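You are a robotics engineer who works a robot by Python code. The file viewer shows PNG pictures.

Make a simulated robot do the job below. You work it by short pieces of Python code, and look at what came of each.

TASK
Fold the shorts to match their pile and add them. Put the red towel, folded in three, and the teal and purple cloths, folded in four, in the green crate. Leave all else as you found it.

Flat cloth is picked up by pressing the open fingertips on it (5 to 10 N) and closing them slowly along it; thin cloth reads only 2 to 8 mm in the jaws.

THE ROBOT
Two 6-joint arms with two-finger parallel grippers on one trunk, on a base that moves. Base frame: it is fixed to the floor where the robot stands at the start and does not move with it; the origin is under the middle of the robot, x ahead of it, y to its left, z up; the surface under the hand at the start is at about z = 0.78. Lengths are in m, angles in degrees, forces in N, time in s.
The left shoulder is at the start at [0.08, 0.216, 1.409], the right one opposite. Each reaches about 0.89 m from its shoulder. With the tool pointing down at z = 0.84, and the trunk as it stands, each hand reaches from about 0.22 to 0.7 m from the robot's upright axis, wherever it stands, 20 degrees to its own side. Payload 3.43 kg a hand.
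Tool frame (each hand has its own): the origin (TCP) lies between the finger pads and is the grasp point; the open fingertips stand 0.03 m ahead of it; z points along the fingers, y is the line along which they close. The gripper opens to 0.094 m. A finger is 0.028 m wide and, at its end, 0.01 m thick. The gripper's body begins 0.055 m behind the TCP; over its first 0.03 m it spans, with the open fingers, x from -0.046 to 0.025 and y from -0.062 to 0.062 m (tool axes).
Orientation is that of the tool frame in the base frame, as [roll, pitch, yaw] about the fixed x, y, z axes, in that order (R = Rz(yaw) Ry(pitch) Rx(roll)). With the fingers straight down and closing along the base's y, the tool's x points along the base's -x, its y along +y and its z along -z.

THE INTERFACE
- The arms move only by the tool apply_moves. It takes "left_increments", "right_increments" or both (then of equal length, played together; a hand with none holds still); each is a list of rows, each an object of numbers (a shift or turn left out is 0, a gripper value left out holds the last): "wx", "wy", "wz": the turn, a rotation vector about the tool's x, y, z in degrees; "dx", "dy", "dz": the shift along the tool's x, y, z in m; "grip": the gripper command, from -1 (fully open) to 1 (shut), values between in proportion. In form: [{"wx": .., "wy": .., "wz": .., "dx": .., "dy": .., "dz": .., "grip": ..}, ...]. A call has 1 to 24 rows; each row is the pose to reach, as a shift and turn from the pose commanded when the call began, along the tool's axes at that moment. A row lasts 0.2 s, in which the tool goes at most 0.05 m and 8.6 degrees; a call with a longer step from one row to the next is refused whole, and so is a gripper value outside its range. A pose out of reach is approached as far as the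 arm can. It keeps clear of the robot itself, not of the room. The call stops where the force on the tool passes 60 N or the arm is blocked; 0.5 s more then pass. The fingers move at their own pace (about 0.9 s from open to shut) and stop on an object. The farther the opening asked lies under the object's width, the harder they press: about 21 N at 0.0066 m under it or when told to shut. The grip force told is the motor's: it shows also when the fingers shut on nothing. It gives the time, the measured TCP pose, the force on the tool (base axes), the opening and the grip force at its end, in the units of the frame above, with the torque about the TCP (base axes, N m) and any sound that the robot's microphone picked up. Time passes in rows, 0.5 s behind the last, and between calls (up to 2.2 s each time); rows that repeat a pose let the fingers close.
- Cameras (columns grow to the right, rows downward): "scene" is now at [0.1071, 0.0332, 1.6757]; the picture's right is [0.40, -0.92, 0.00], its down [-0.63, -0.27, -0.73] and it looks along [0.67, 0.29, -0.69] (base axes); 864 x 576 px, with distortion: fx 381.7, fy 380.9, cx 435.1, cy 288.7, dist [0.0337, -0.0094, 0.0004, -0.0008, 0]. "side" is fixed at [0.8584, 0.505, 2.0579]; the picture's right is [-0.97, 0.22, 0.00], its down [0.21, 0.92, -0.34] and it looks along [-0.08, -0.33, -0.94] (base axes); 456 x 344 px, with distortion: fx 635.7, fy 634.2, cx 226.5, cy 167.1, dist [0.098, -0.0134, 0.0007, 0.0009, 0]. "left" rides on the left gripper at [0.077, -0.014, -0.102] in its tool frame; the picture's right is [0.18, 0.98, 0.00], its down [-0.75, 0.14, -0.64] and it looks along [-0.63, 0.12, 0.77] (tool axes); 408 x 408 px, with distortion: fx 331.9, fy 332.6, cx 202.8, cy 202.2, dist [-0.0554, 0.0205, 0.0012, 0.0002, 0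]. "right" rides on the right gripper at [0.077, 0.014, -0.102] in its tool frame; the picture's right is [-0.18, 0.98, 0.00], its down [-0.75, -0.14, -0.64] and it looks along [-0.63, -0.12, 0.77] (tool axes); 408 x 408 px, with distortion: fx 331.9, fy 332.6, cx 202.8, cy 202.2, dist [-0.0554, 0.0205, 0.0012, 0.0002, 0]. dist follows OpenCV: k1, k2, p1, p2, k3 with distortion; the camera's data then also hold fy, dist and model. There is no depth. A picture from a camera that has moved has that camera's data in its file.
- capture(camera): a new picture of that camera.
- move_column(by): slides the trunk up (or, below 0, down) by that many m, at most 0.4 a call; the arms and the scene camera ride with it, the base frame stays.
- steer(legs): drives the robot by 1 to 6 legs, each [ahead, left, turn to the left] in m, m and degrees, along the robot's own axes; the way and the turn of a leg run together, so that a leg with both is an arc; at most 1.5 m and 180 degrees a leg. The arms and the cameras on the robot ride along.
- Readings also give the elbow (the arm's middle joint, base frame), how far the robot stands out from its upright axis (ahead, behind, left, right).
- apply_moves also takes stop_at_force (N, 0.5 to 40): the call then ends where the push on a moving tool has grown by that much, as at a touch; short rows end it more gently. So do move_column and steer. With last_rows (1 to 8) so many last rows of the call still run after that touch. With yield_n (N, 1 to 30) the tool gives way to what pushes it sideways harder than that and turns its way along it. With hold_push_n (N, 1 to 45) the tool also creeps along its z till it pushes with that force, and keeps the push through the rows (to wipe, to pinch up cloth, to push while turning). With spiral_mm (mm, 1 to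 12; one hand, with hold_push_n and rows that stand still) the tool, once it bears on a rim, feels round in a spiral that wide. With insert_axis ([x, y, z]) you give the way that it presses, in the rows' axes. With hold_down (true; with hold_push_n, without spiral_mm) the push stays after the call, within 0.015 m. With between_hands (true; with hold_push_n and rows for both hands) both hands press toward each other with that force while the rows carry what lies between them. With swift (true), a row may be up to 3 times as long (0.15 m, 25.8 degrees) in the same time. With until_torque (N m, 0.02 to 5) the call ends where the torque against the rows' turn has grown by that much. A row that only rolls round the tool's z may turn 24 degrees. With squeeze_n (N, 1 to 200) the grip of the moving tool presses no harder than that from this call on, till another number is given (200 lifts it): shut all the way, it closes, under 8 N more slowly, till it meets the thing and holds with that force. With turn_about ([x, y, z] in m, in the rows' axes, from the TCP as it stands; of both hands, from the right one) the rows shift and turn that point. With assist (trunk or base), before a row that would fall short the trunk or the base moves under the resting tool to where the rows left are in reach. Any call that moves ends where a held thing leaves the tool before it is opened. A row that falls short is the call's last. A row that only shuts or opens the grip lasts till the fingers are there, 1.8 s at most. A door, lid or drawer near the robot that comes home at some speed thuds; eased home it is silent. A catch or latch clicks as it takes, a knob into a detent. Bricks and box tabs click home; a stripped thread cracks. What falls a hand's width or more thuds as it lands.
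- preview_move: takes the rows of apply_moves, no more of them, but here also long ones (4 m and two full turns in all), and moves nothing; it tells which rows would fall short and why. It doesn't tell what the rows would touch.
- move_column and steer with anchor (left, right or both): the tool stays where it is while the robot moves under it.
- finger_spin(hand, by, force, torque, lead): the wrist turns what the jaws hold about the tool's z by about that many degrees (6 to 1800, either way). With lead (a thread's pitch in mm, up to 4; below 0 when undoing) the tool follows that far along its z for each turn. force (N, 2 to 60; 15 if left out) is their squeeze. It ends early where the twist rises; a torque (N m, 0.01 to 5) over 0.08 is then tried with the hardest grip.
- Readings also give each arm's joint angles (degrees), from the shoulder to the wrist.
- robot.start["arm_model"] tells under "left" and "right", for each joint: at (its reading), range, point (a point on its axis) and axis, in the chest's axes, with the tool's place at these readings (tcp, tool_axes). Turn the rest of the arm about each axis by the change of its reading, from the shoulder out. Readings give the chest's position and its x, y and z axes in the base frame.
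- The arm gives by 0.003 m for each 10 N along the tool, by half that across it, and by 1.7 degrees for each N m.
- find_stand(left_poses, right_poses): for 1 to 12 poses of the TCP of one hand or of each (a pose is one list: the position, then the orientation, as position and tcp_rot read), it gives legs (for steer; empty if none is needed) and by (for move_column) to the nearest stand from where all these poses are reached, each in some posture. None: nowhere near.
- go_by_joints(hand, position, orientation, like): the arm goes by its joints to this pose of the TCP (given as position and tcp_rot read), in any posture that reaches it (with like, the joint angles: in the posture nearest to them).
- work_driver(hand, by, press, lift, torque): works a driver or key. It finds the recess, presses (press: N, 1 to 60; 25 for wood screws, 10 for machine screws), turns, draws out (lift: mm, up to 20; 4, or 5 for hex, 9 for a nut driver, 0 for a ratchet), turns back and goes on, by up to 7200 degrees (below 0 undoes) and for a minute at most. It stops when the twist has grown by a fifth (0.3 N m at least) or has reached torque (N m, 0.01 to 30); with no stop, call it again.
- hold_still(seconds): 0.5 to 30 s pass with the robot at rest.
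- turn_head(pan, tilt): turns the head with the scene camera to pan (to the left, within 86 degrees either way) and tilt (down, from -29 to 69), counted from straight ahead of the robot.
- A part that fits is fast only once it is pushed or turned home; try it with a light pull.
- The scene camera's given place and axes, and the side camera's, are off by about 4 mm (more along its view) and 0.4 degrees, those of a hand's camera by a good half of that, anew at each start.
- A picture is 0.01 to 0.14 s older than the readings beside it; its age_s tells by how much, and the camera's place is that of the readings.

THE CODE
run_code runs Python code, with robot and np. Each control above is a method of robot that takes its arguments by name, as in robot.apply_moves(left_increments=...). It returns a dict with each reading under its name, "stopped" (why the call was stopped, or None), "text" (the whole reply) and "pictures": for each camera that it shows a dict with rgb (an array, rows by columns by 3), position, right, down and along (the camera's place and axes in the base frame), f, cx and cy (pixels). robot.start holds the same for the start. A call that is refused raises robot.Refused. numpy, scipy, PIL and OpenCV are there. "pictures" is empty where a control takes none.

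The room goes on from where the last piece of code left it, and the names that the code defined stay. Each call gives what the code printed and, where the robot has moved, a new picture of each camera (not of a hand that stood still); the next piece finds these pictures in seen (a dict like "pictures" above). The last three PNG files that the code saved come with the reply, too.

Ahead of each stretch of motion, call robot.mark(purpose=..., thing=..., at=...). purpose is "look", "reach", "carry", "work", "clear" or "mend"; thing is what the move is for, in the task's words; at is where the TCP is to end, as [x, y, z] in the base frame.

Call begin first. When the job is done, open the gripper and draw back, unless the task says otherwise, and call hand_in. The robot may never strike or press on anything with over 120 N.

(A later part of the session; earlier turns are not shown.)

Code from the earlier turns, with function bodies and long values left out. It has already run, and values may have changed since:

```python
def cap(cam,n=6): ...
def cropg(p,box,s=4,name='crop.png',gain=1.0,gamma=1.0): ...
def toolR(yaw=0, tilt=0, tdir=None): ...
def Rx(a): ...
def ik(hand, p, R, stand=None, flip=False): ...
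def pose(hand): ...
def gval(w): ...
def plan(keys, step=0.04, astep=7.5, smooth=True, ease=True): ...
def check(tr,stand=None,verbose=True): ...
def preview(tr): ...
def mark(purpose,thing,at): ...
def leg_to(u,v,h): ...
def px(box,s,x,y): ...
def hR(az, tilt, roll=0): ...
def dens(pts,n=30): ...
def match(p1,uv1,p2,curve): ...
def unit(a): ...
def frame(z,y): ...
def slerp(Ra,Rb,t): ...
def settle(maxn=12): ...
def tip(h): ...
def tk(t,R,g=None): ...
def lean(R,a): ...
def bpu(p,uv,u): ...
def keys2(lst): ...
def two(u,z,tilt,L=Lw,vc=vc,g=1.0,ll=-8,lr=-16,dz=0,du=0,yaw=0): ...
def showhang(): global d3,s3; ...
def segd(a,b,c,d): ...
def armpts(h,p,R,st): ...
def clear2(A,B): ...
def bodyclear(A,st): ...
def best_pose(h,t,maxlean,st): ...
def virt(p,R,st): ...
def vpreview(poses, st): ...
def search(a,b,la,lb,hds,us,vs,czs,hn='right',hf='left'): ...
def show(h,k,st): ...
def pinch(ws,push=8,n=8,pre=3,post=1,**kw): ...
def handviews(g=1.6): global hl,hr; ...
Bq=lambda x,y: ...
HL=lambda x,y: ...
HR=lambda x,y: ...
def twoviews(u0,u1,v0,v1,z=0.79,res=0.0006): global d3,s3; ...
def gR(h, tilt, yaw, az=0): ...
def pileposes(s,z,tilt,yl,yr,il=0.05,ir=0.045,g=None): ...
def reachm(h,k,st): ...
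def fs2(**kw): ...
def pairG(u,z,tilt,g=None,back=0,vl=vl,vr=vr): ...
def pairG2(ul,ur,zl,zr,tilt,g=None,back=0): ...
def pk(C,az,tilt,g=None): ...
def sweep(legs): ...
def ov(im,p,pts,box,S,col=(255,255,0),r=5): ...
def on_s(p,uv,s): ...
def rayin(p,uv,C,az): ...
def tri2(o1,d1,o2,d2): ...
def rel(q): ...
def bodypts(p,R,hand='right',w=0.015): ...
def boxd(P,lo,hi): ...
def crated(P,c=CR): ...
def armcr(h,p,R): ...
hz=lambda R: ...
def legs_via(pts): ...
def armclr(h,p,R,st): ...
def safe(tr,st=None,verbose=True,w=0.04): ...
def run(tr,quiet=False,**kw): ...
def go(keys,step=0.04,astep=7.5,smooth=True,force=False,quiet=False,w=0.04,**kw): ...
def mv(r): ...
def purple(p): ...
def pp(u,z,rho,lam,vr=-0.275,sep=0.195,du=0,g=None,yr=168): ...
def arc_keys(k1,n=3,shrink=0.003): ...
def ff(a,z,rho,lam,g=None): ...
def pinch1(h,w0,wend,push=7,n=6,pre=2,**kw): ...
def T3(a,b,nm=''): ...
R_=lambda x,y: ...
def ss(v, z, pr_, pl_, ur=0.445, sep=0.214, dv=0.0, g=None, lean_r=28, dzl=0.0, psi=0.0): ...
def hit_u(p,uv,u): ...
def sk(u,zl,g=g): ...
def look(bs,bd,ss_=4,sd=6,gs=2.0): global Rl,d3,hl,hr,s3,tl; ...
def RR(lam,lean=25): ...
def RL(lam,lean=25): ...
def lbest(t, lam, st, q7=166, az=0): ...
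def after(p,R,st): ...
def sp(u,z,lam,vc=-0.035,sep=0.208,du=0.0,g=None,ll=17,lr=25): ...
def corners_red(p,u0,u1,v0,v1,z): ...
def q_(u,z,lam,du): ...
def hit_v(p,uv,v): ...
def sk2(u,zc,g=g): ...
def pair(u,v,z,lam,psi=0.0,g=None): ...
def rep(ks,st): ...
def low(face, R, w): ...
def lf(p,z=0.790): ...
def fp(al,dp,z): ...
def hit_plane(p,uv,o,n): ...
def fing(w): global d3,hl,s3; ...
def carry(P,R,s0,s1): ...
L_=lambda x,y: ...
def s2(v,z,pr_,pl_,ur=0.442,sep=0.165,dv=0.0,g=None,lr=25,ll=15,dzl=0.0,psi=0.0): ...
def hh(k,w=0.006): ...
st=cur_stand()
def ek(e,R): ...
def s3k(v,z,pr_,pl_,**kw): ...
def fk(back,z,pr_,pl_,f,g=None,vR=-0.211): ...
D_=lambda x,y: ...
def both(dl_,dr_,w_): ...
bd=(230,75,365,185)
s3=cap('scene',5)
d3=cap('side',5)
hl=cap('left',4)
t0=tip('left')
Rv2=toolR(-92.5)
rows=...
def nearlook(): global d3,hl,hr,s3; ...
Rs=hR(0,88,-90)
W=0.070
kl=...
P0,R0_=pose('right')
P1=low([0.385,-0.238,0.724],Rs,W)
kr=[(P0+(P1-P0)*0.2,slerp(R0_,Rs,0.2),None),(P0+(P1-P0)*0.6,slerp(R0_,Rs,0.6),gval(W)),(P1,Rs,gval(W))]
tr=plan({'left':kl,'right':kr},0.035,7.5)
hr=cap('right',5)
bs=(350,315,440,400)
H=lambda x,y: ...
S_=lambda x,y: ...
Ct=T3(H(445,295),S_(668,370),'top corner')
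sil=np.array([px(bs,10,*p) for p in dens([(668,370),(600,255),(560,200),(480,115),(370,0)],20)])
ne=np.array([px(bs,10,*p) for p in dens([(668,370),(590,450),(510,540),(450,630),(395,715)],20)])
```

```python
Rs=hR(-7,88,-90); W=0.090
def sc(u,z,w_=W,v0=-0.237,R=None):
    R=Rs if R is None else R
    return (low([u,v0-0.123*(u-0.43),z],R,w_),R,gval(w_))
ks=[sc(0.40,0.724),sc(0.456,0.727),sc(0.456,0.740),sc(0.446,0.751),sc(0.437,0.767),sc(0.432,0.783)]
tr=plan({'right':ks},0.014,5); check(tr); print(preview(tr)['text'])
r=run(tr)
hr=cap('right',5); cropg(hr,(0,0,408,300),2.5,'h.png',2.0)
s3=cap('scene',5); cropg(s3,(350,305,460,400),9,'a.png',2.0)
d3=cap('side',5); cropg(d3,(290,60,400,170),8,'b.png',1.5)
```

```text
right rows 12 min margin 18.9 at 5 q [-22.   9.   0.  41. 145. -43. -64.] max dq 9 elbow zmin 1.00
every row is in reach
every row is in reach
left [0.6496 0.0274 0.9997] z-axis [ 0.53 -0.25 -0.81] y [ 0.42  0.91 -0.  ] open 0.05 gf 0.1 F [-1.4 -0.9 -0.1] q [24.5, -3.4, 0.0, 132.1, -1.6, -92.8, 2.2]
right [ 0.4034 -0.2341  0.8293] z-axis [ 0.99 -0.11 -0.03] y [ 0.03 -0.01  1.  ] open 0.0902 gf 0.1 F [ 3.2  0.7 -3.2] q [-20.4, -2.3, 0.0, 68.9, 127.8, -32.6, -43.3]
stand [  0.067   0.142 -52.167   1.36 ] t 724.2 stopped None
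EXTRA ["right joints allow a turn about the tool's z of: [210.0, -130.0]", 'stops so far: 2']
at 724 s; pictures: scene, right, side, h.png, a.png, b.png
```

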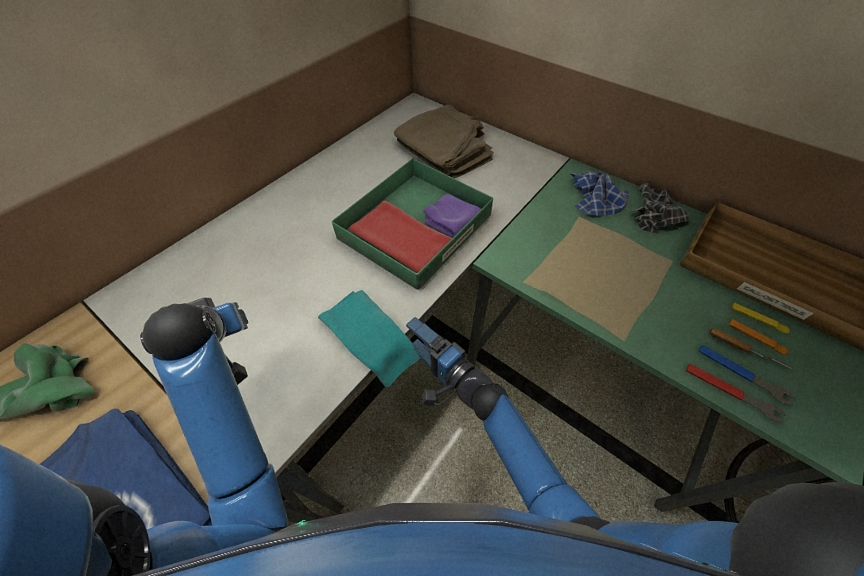

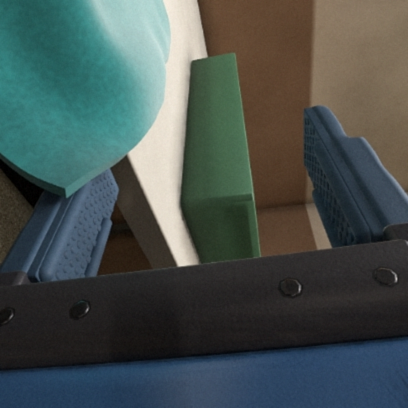

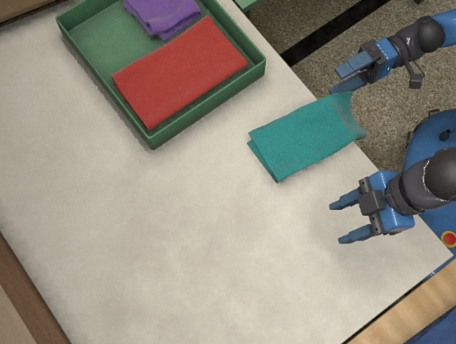

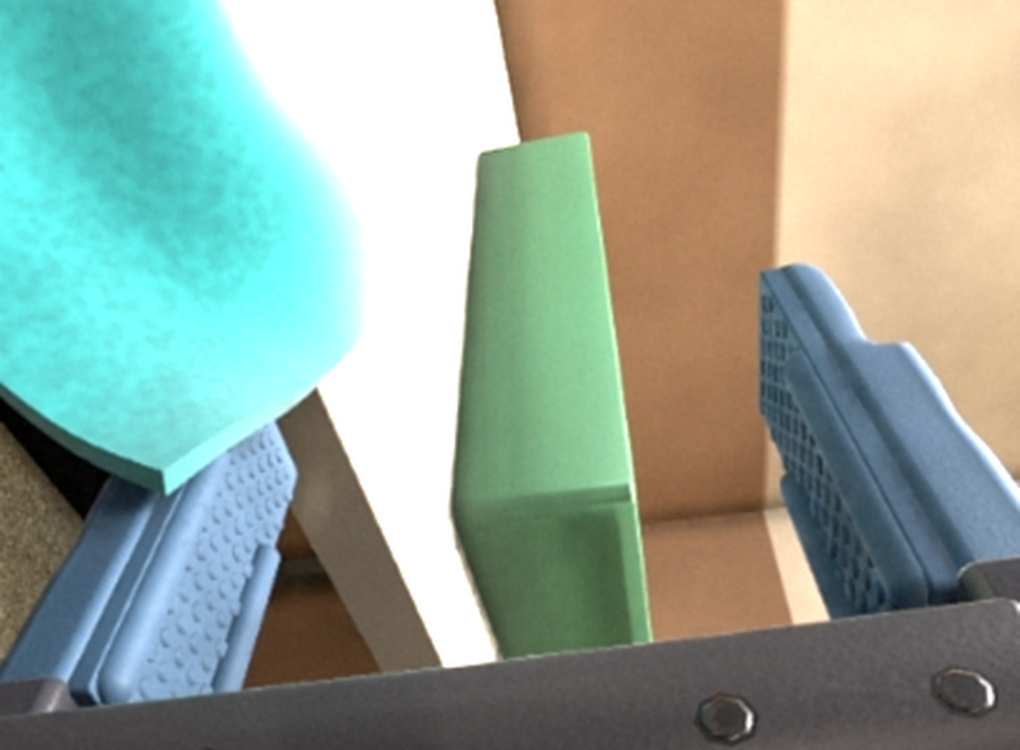

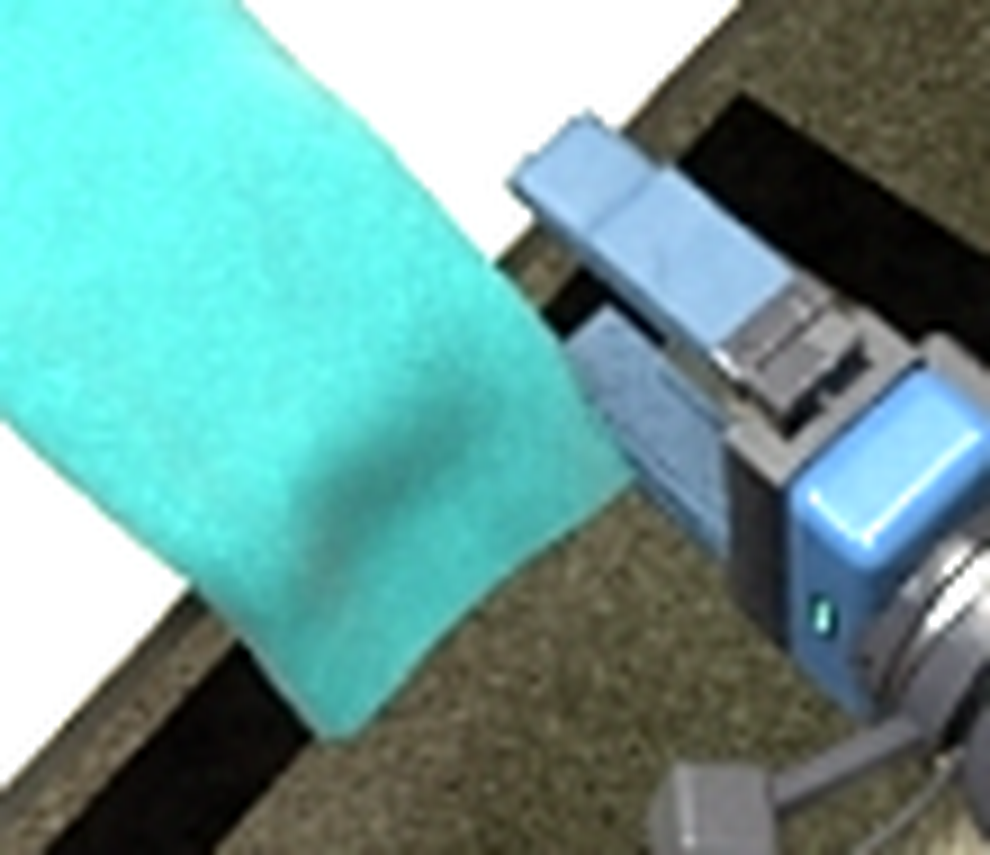

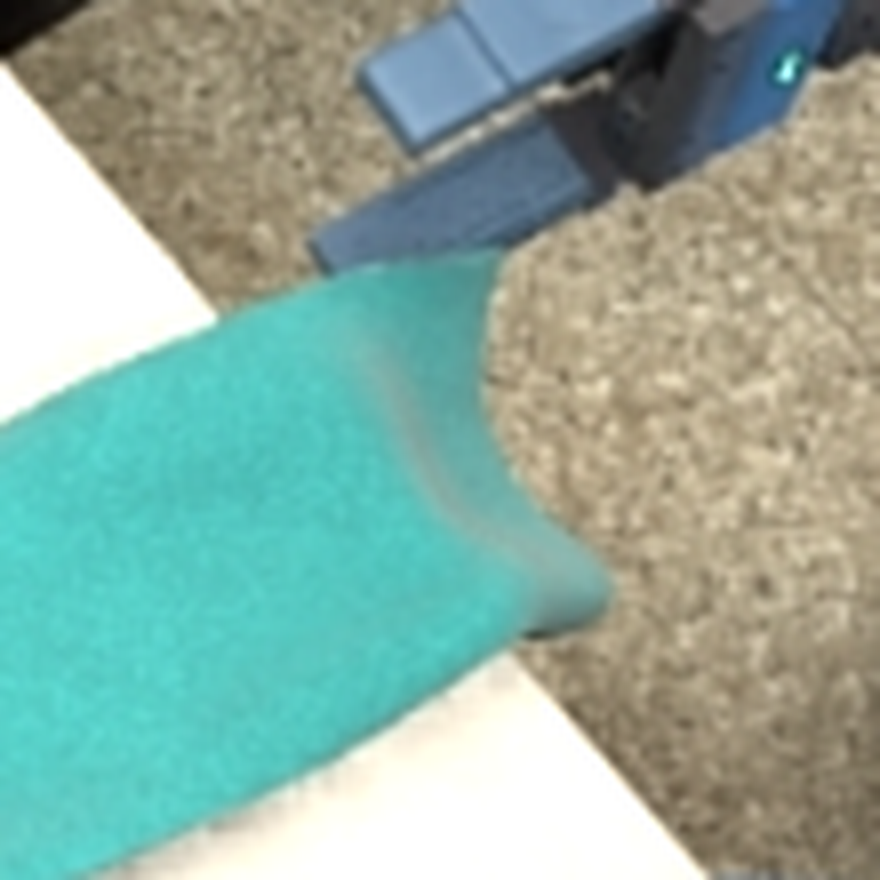

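```python
ks=[sc(0.436,0.784,v0=-0.228),sc(0.439,0.787,v0=-0.217)]
tr=plan({'right':ks},0.008,5); check(tr)
r=run(tr)
def rl():
    global hr,s3,d3
    hr=cap('right',5); cropg(hr,(0,0,408,300),2.5,'h.png',1.7)
    s3=cap('scene',5); cropg(s3,(310,280,460,400),6.5,'a.png',1.7)
    d3=cap('side',5); cropg(d3,(235,60,400,190),6,'b.png',1.4)
rl()
```

```text
right rows 4 min margin 31.1 at 3 q [-25.  -3.   0.  71. 133. -29. -47.] max dq 2 elbow zmin 1.00
left [0.6494 0.0275 0.9998] z-axis [ 0.53 -0.25 -0.81] y [ 0.42  0.91 -0.  ] open 0.05 gf 0.1 F [-1.3 -0.8  0. ] q [24.5, -3.4, 0.0, 132.1, -1.6, -92.8, 2.2]
right [ 0.4112 -0.2144  0.833 ] z-axis [ 0.99 -0.13 -0.03] y [ 0.03 -0.01  1.  ] open 0.0902 gf 0.0 F [ 2.3  0.3 -2.6] q [-24.8, -3.3, 0.0, 70.6, 133.8, -28.6, -48.0]
stand [  0.067   0.142 -52.169   1.36 ] t 725.6 stopped None
EXTRA ["right joints allow a turn about the tool's z of: [220.0, -120.0]", 'stops so far: 2']
at 726 s; pictures: scene, right, side, h.png, a.png, b.png
```

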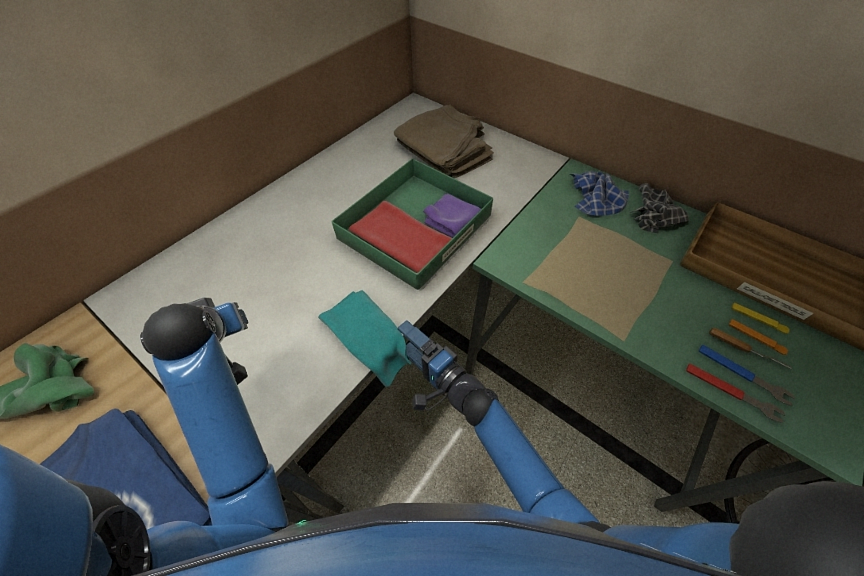

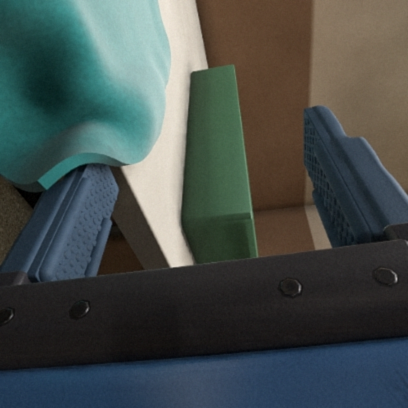

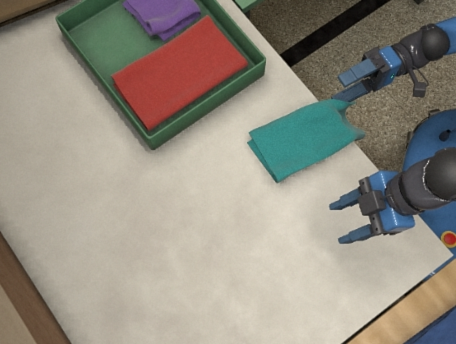

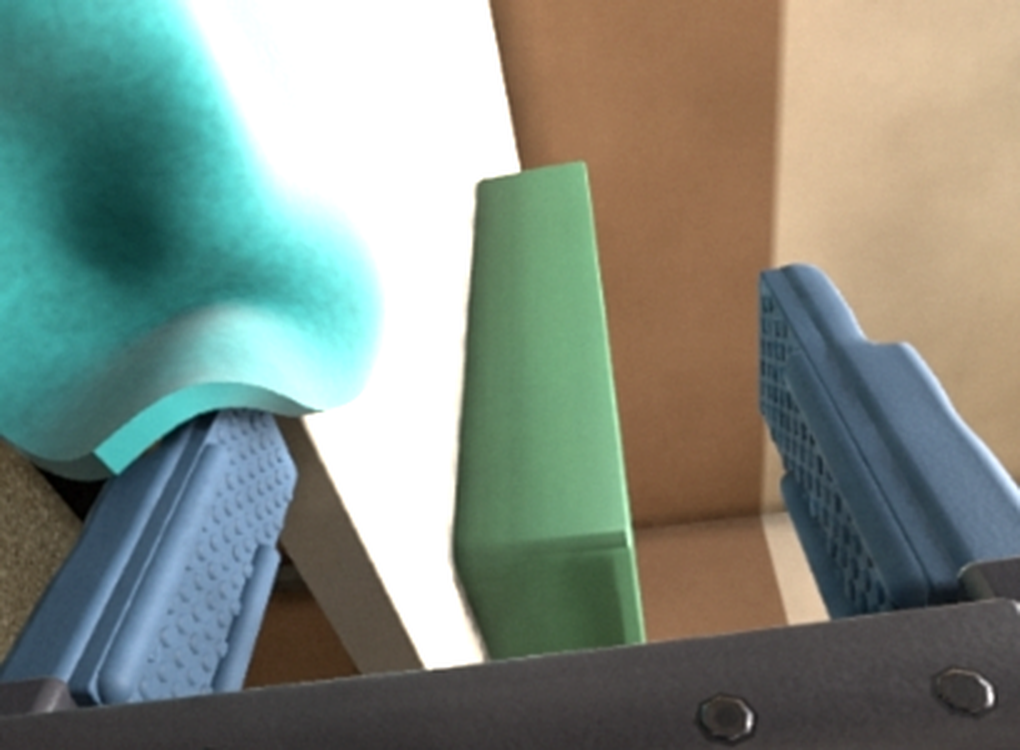

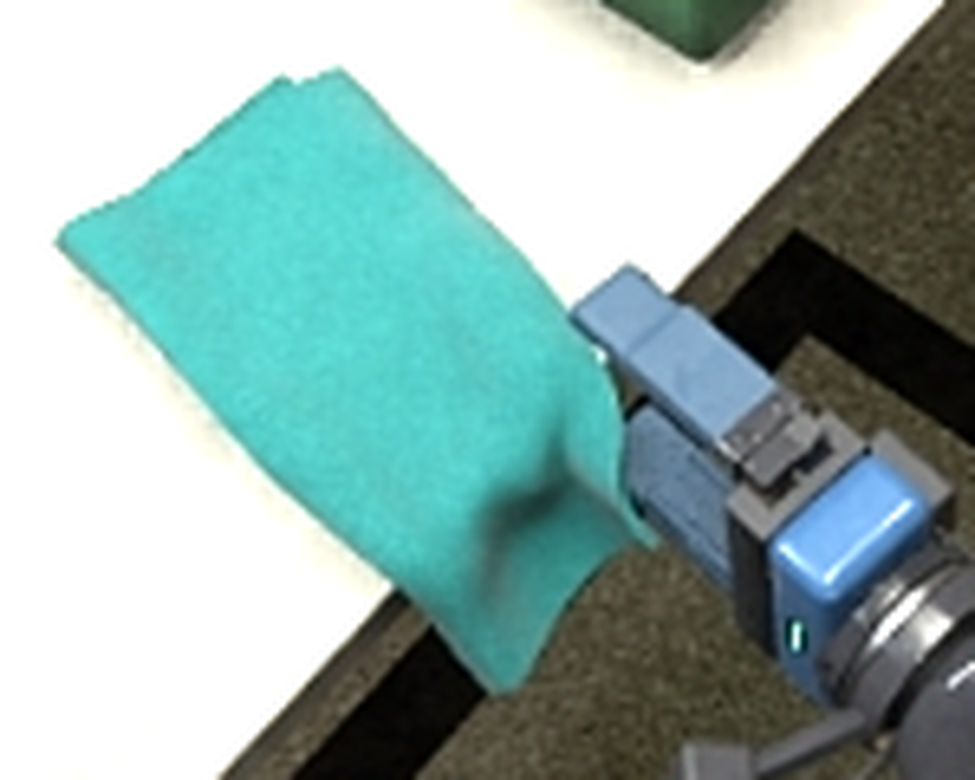

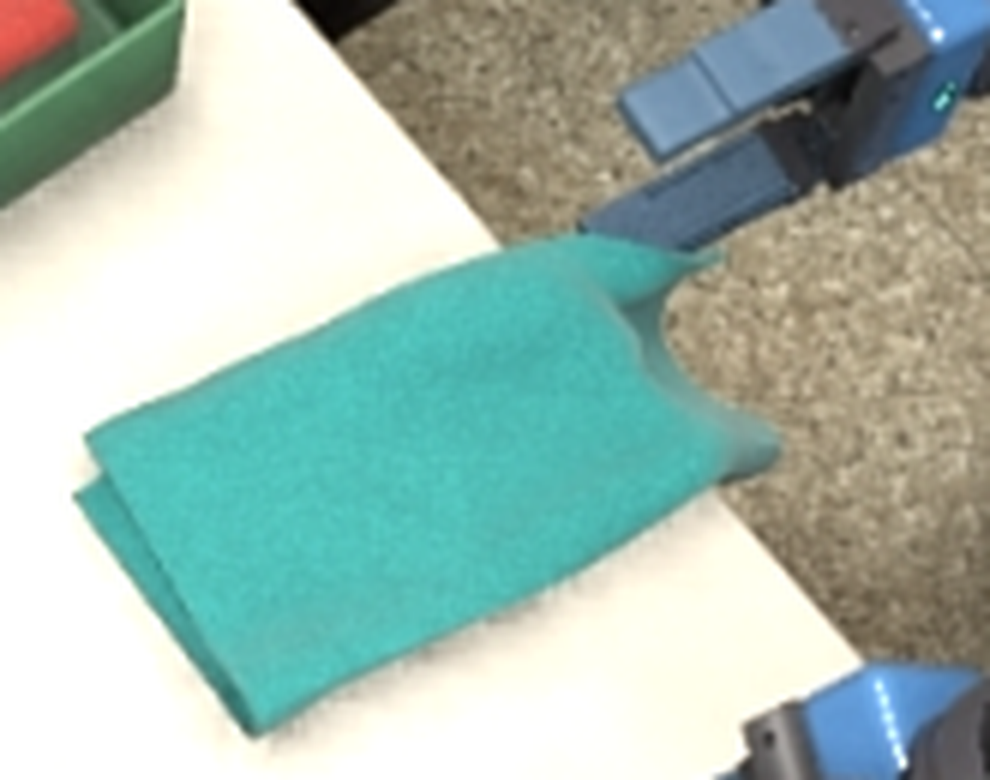

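```python
rows=[sc(0.439,0.787+dz,w_=max(w_,0.003),v0=-0.217)[:2]+(gval(w_),) for w_,dz in [(0.072,0.002),(0.054,0.003),(0.036,0.004),(0.02,0.005),(0.008,0.006),(0.0,0.006),(0.0,0.006)]]
r=run({'right':rows})
rl()
```

```text
left [0.6495 0.0275 0.9997] z-axis [ 0.53 -0.25 -0.81] y [ 0.42  0.91 -0.  ] open 0.05 gf 0.1 F [-1.4 -0.9  0. ] q [24.5, -3.4, 0.0, 132.1, -1.6, -92.8, 2.2]
right [ 0.4092 -0.2149  0.7951] z-axis [ 0.99 -0.13 -0.03] y [0.03 0.   1.  ] open 0.0029 gf 20.8 F [ 2.7  1.9 -1.1] q [-24.5, 0.7, 0.0, 58.0, 142.9, -35.3, -59.4]
stand [  0.067   0.143 -52.167   1.36 ] t 727.2 stopped None
EXTRA ["right joints allow a turn about the tool's z of: [230.0, -110.0]", 'stops so far: 2']
at 727 s; pictures: scene, right, side, h.png, a.png, b.png
```

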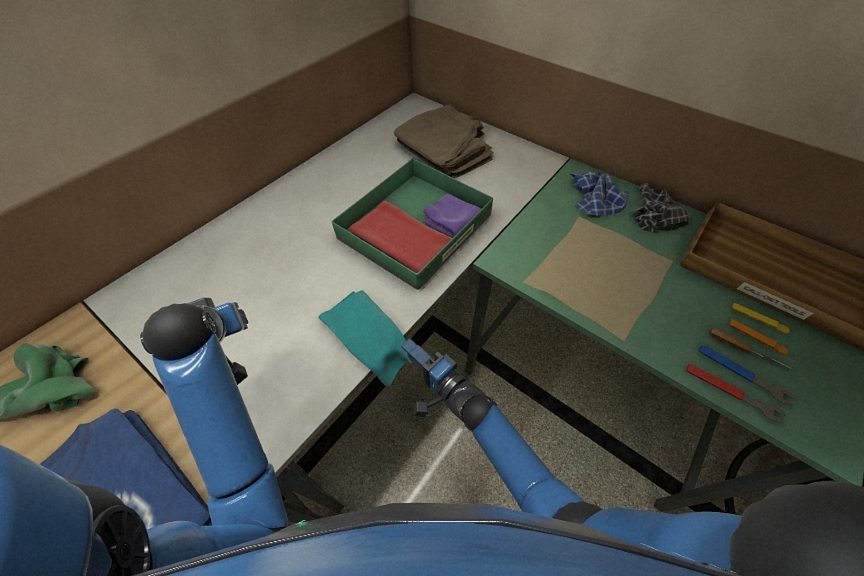

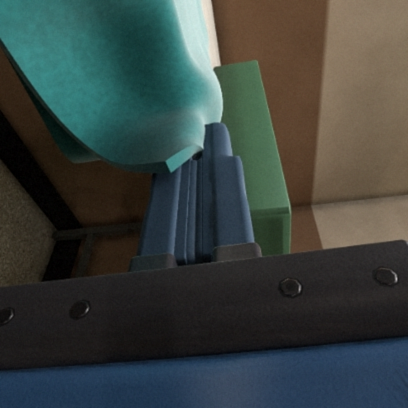

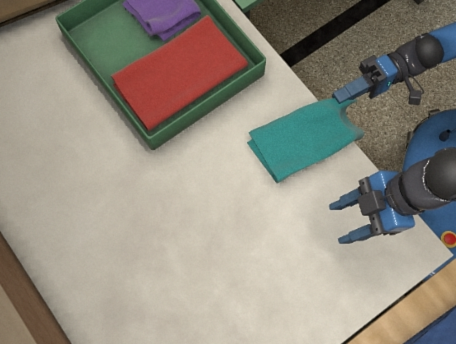

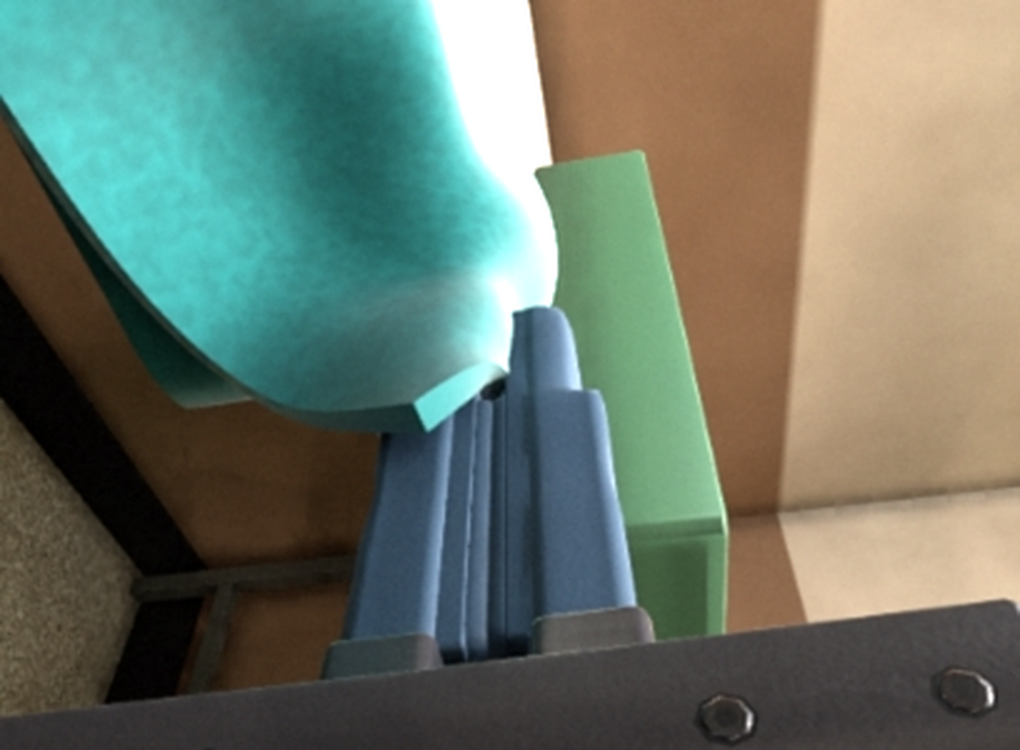

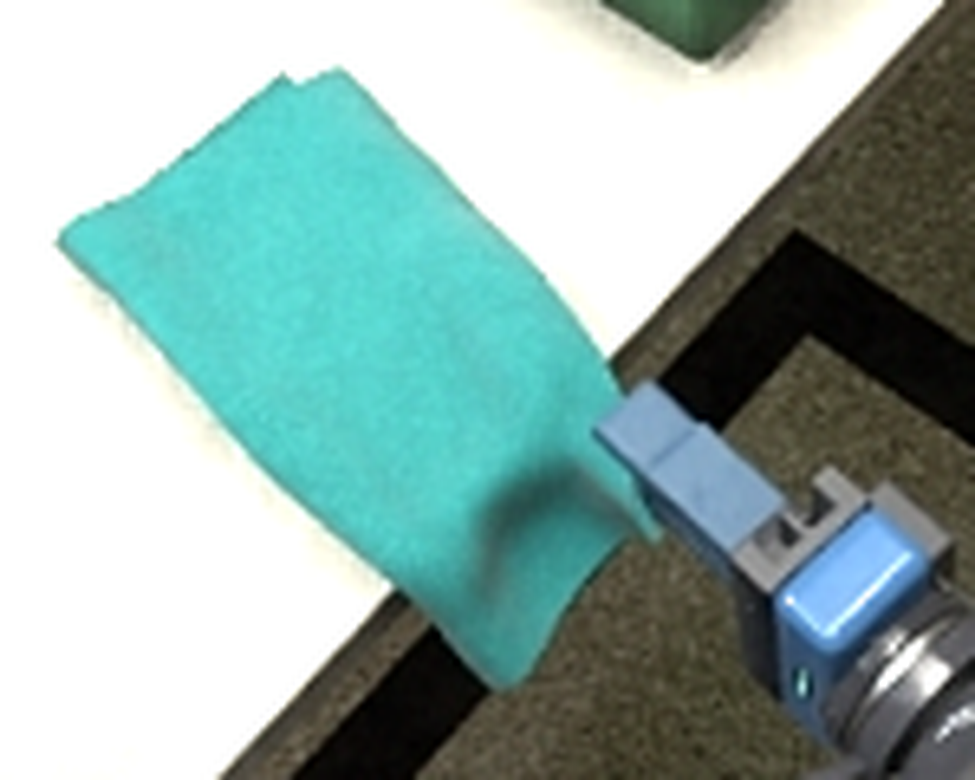

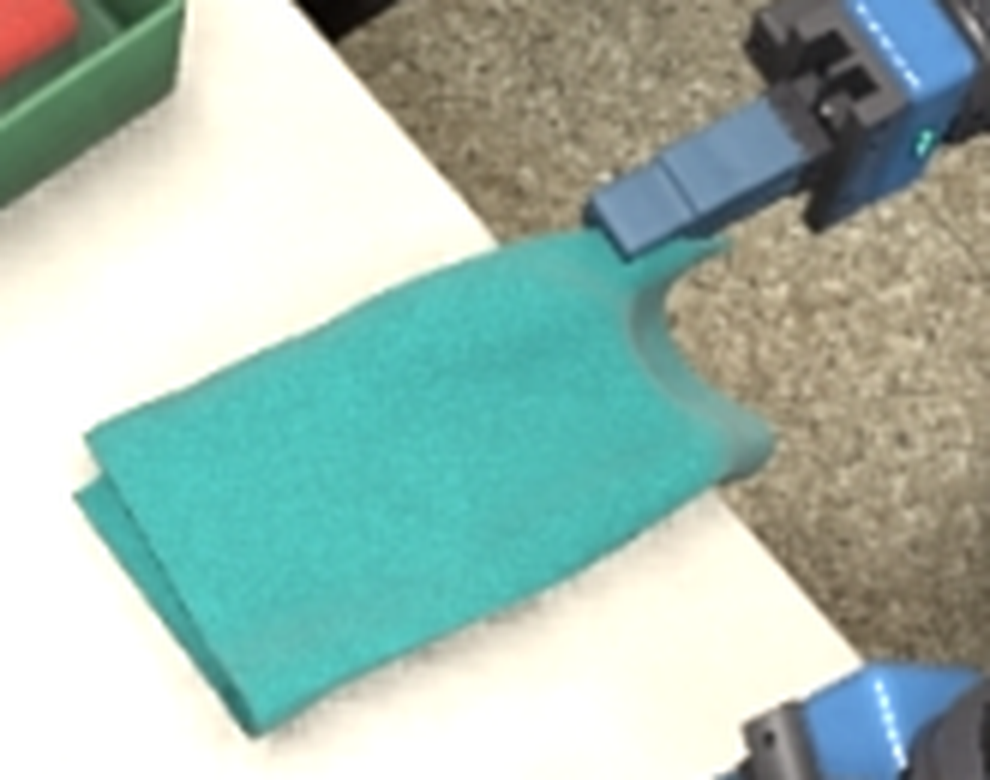

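```python
t0=tip('right'); print(t0)
ks=[tk((0.446,-0.208,0.83),hR(3,86,-75)),tk((0.465,-0.186,0.866),hR(10,86,-55))]
for k in ks: print(ik('right',*k[:2])[0].round(0),np.round(reachm('right',k,st)[:2],3))
r=go({'right':ks},0.014,5,w=0.004)
rl()
```

```text
[ 0.43898683 -0.21864504  0.7941577 ]
[-20.  -1.   0.  69. 112. -38. -45.] [ 0.08 51.88]
[-21.   0.   0.  75. 100. -42. -52.] [ 0.098 63.538]
left [0.6495 0.0274 0.9997] z-axis [ 0.53 -0.25 -0.81] y [ 0.42  0.91 -0.  ] open 0.05 gf 0.0 F [-1.4 -0.9 -0.1] q [24.5, -3.4, 0.0, 132.1, -1.6, -92.8, 2.2]
right [ 0.436  -0.1905  0.868 ] z-axis [ 0.98  0.18 -0.07] y [-0.05  0.57  0.82] open 0.0029 gf 21.3 F [ 1.1  2.4 -2.6] q [-21.1, 0.3, 0.0, 75.0, 100.7, -42.1, -52.5]
stand [  0.067   0.142 -52.169   1.36 ] t 729.5 stopped None
EXTRA ["right joints allow a turn about the tool's z of: [220.0, -120.0]", 'stops so far: 2']
at 729 s; pictures: scene, right, side, h.png, a.png, b.png
```

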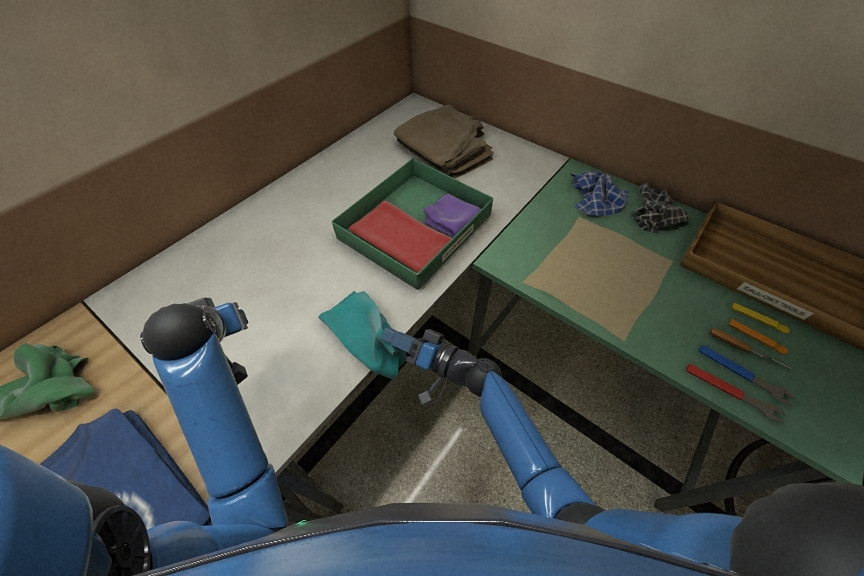

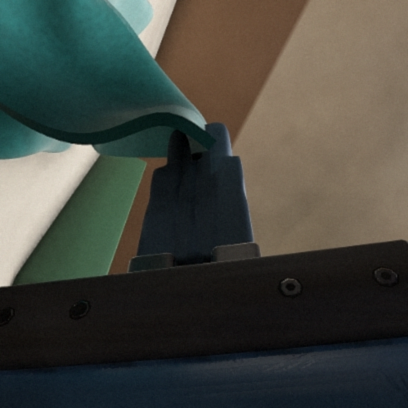

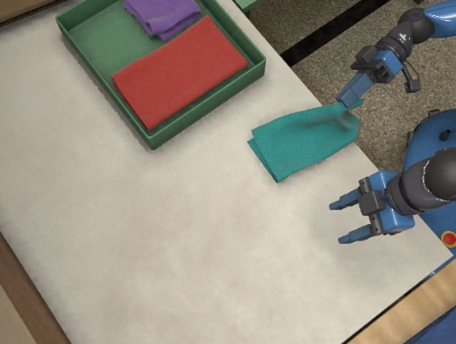

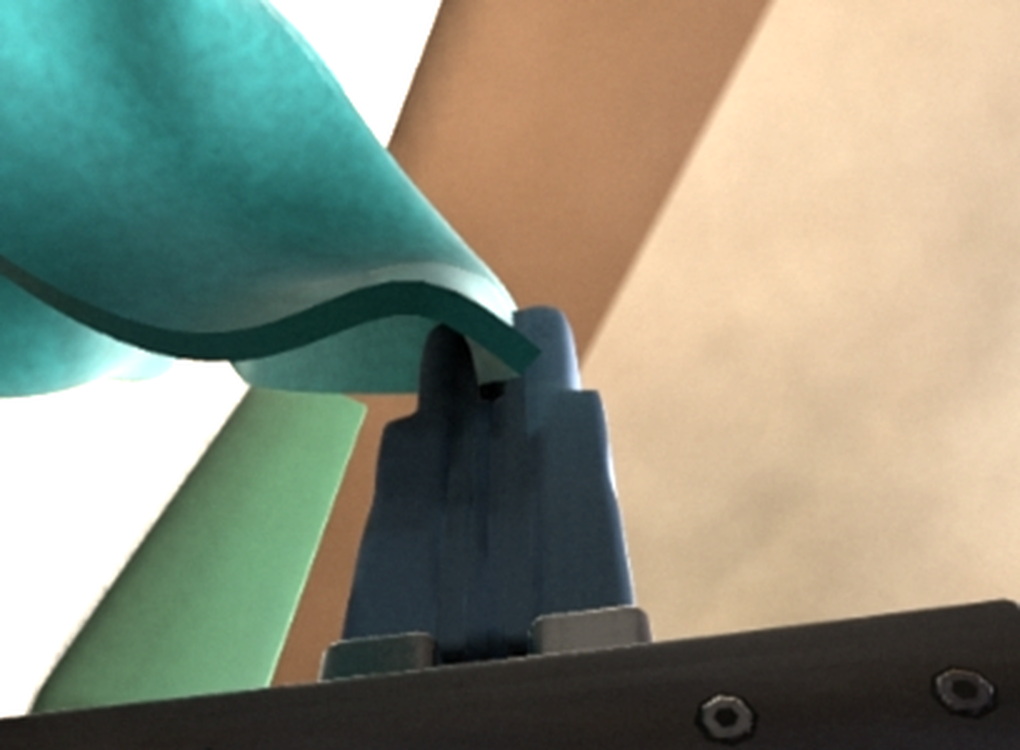

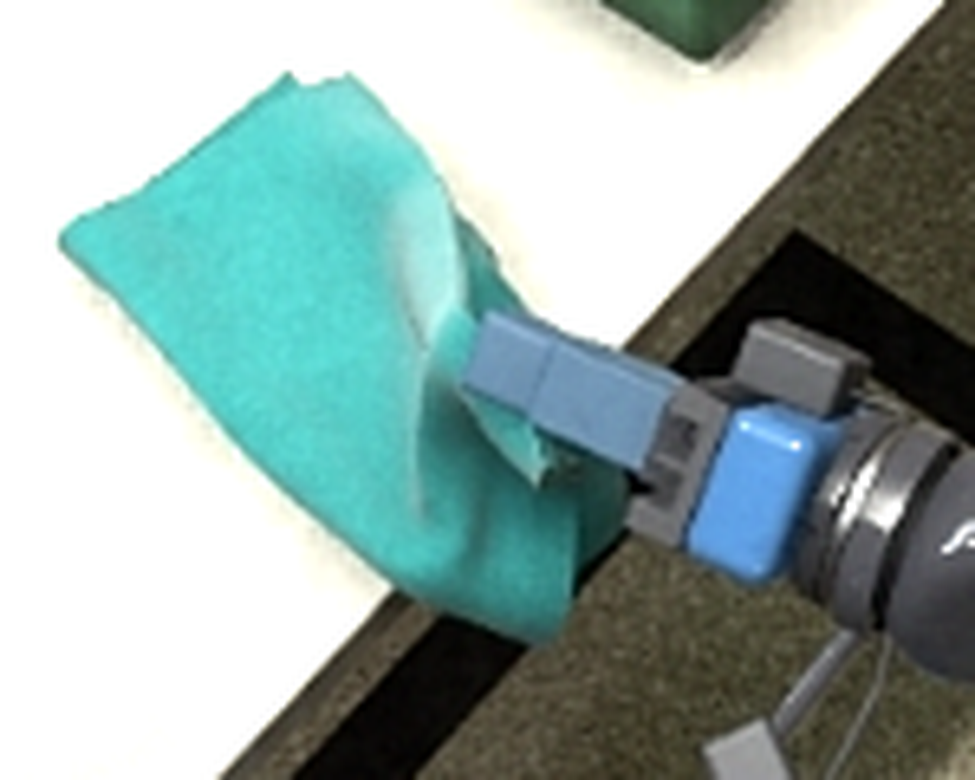

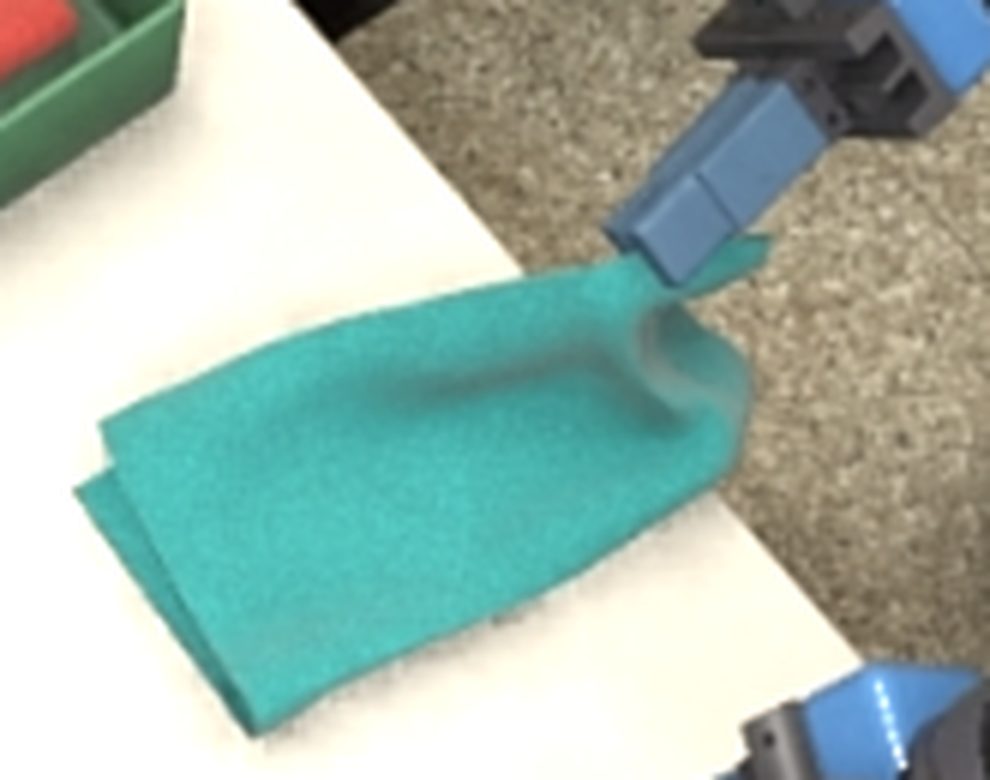

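```python
s3=cap('scene',8); d3=cap('side',8)
bs=(335,280,410,360); cropg(s3,bs,12,'a.png',1.7)
bd=(240,85,370,165); cropg(d3,bd,8,'b.png',1.6)
B1=(310,280); B2=(235,60)
sil=np.array([px(B1,6.5,*p) for p in dens([(350,75),(400,130),(440,190),(458,240),(468,290),(470,315)],20)])
for p in [(103,425),(200,378),(270,343),(340,318),(430,297),(520,277),(610,260)]: print(p,match(d3,px(B2,6,*p),s3,sil))
```

```text
(103, 425) [([0.627, -0.273, 0.788], np.float64(0.0057))]
(200, 378) [([0.601, -0.255, 0.831], np.float64(0.0038))]
(270, 343) [([0.583, -0.242, 0.861], np.float64(0.0029))]
(340, 318) [([0.563, -0.232, 0.877], np.float64(0.0))]
(430, 297) [([0.527, -0.226, 0.859], np.float64(0.0002))]
(520, 277) [([0.501, -0.211, 0.869], np.float64(0.0003))]
(610, 260) [([0.479, -0.194, 0.884], np.float64(0.0004))]
at 729 s; pictures: a.png, b.png
```

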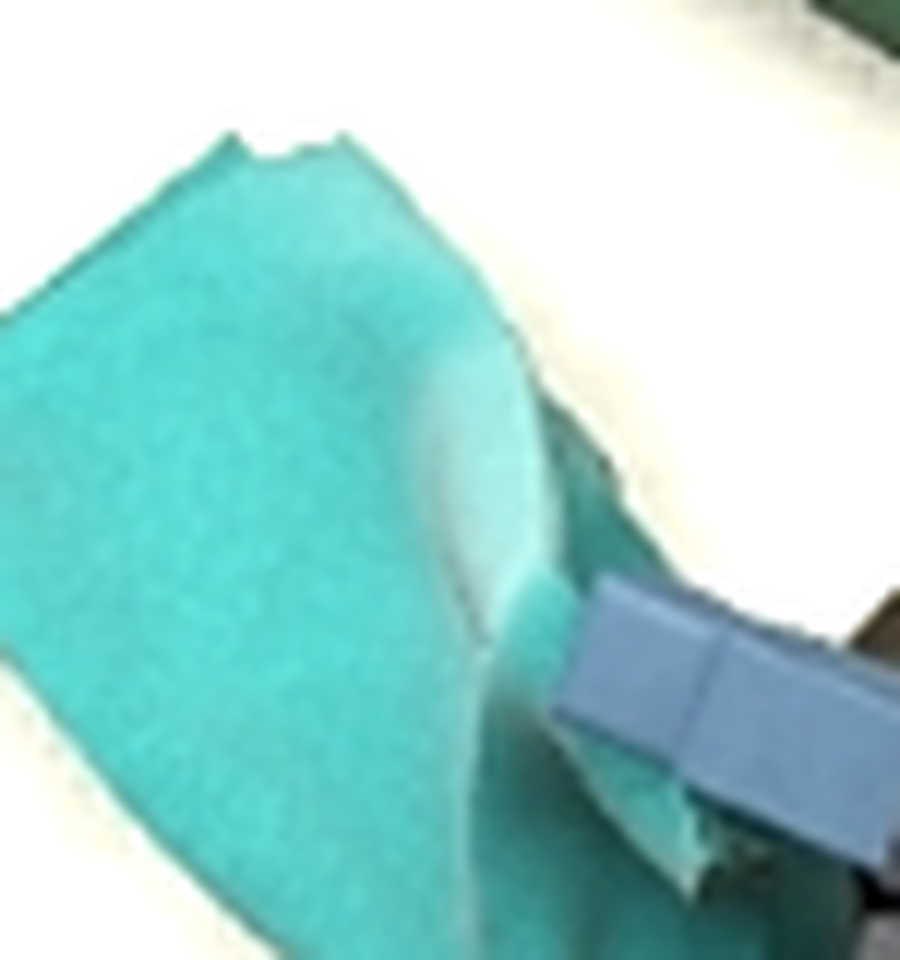

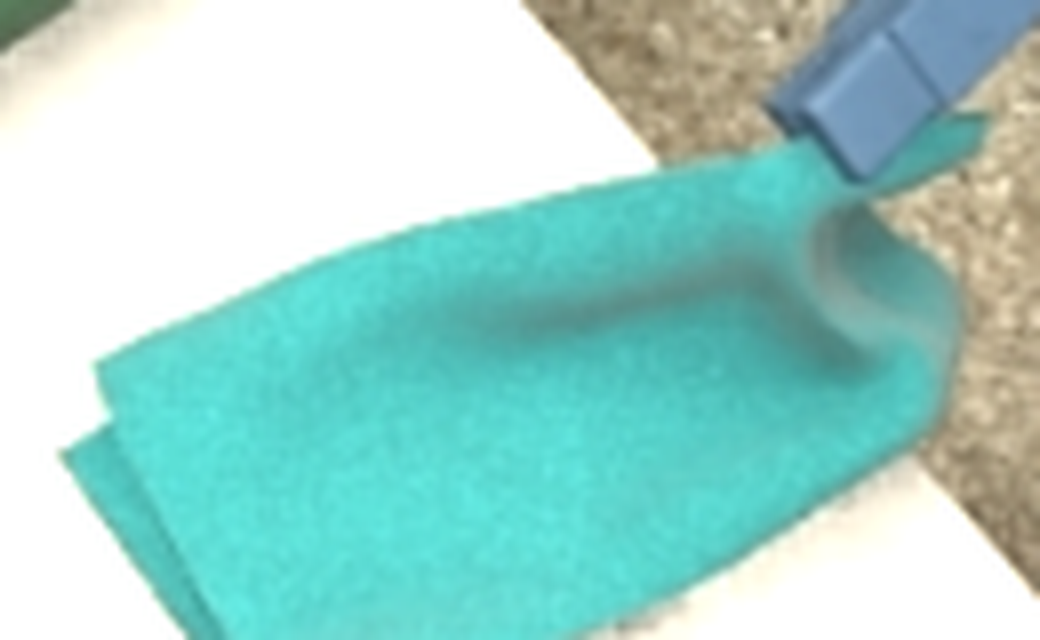

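```python
ks=[tk((0.485,-0.215,0.925),hR(-25,66,-22)),tk((0.505,-0.265,1.01),hR(-50,46,0)),tk((0.53,-0.265,1.105),hR(-45,29,0))]
for k in ks: print(ik('right',*k[:2])[0].round(0),np.round(reachm('right',k,st)[:2],3))
tr=plan({'right':ks},0.022,6); check(tr); safe(tr,w=0.004); print(preview(tr)['text'])
mark('mend','teal cloth: lift it to refold it evenly',ks[-1][0])
r=go({'right':ks},0.022,6,w=0.004)
for i in range(6): robot.capture(camera='side')
look((280,170,480,390),(200,0,400,180),4.4,5)
```

```text
[-40.  -1.   0. 102. -20. -37.  44.] [ 0.194 45.57 ]
[-42.  22.   0. 100. -27. -84.  33.] [ 0.188 31.129]
[ -38.   42.    0.   93.  -15. -108.   22.] [0.16  6.684]
right rows 18 min margin 6.6 at 17 q [ -38.   42.    0.   93.  -15. -108.   22.] max dq 24 elbow zmin 1.00
right arm-crate 0.318 arm-table 0.253 body-crate 0.154 finger-crate 0.156 body-table 0.196 umax 0.573
arm-arm 0.259 hand-hand 0.159
every row is in reach
every row is in reach
left [0.6496 0.0275 0.9996] z-axis [ 0.53 -0.25 -0.81] y [ 0.42  0.91 -0.  ] open 0.05 gf 0.0 F [-1.2 -0.9 -0.1] q [24.5, -3.4, 0.0, 132.1, -1.6, -92.8, 2.2]
right [ 0.5204 -0.2548  1.132 ] z-axis [ 0.34 -0.35 -0.87] y [ 0.71  0.7  -0.01] open 0.0029 gf 20.5 F [ 1.4 -2.6 -1.2] q [-37.7, 41.9, 0.0, 92.7, -15.5, -108.6, 22.4]
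stand [  0.068   0.142 -52.169   1.36 ] t 733.6 stopped None
EXTRA ["right joints allow a turn about the tool's z of: [150.0, -190.0]", 'stops so far: 2']
at 740 s; pictures: scene, right, side, a.png, b.png, h.png
```

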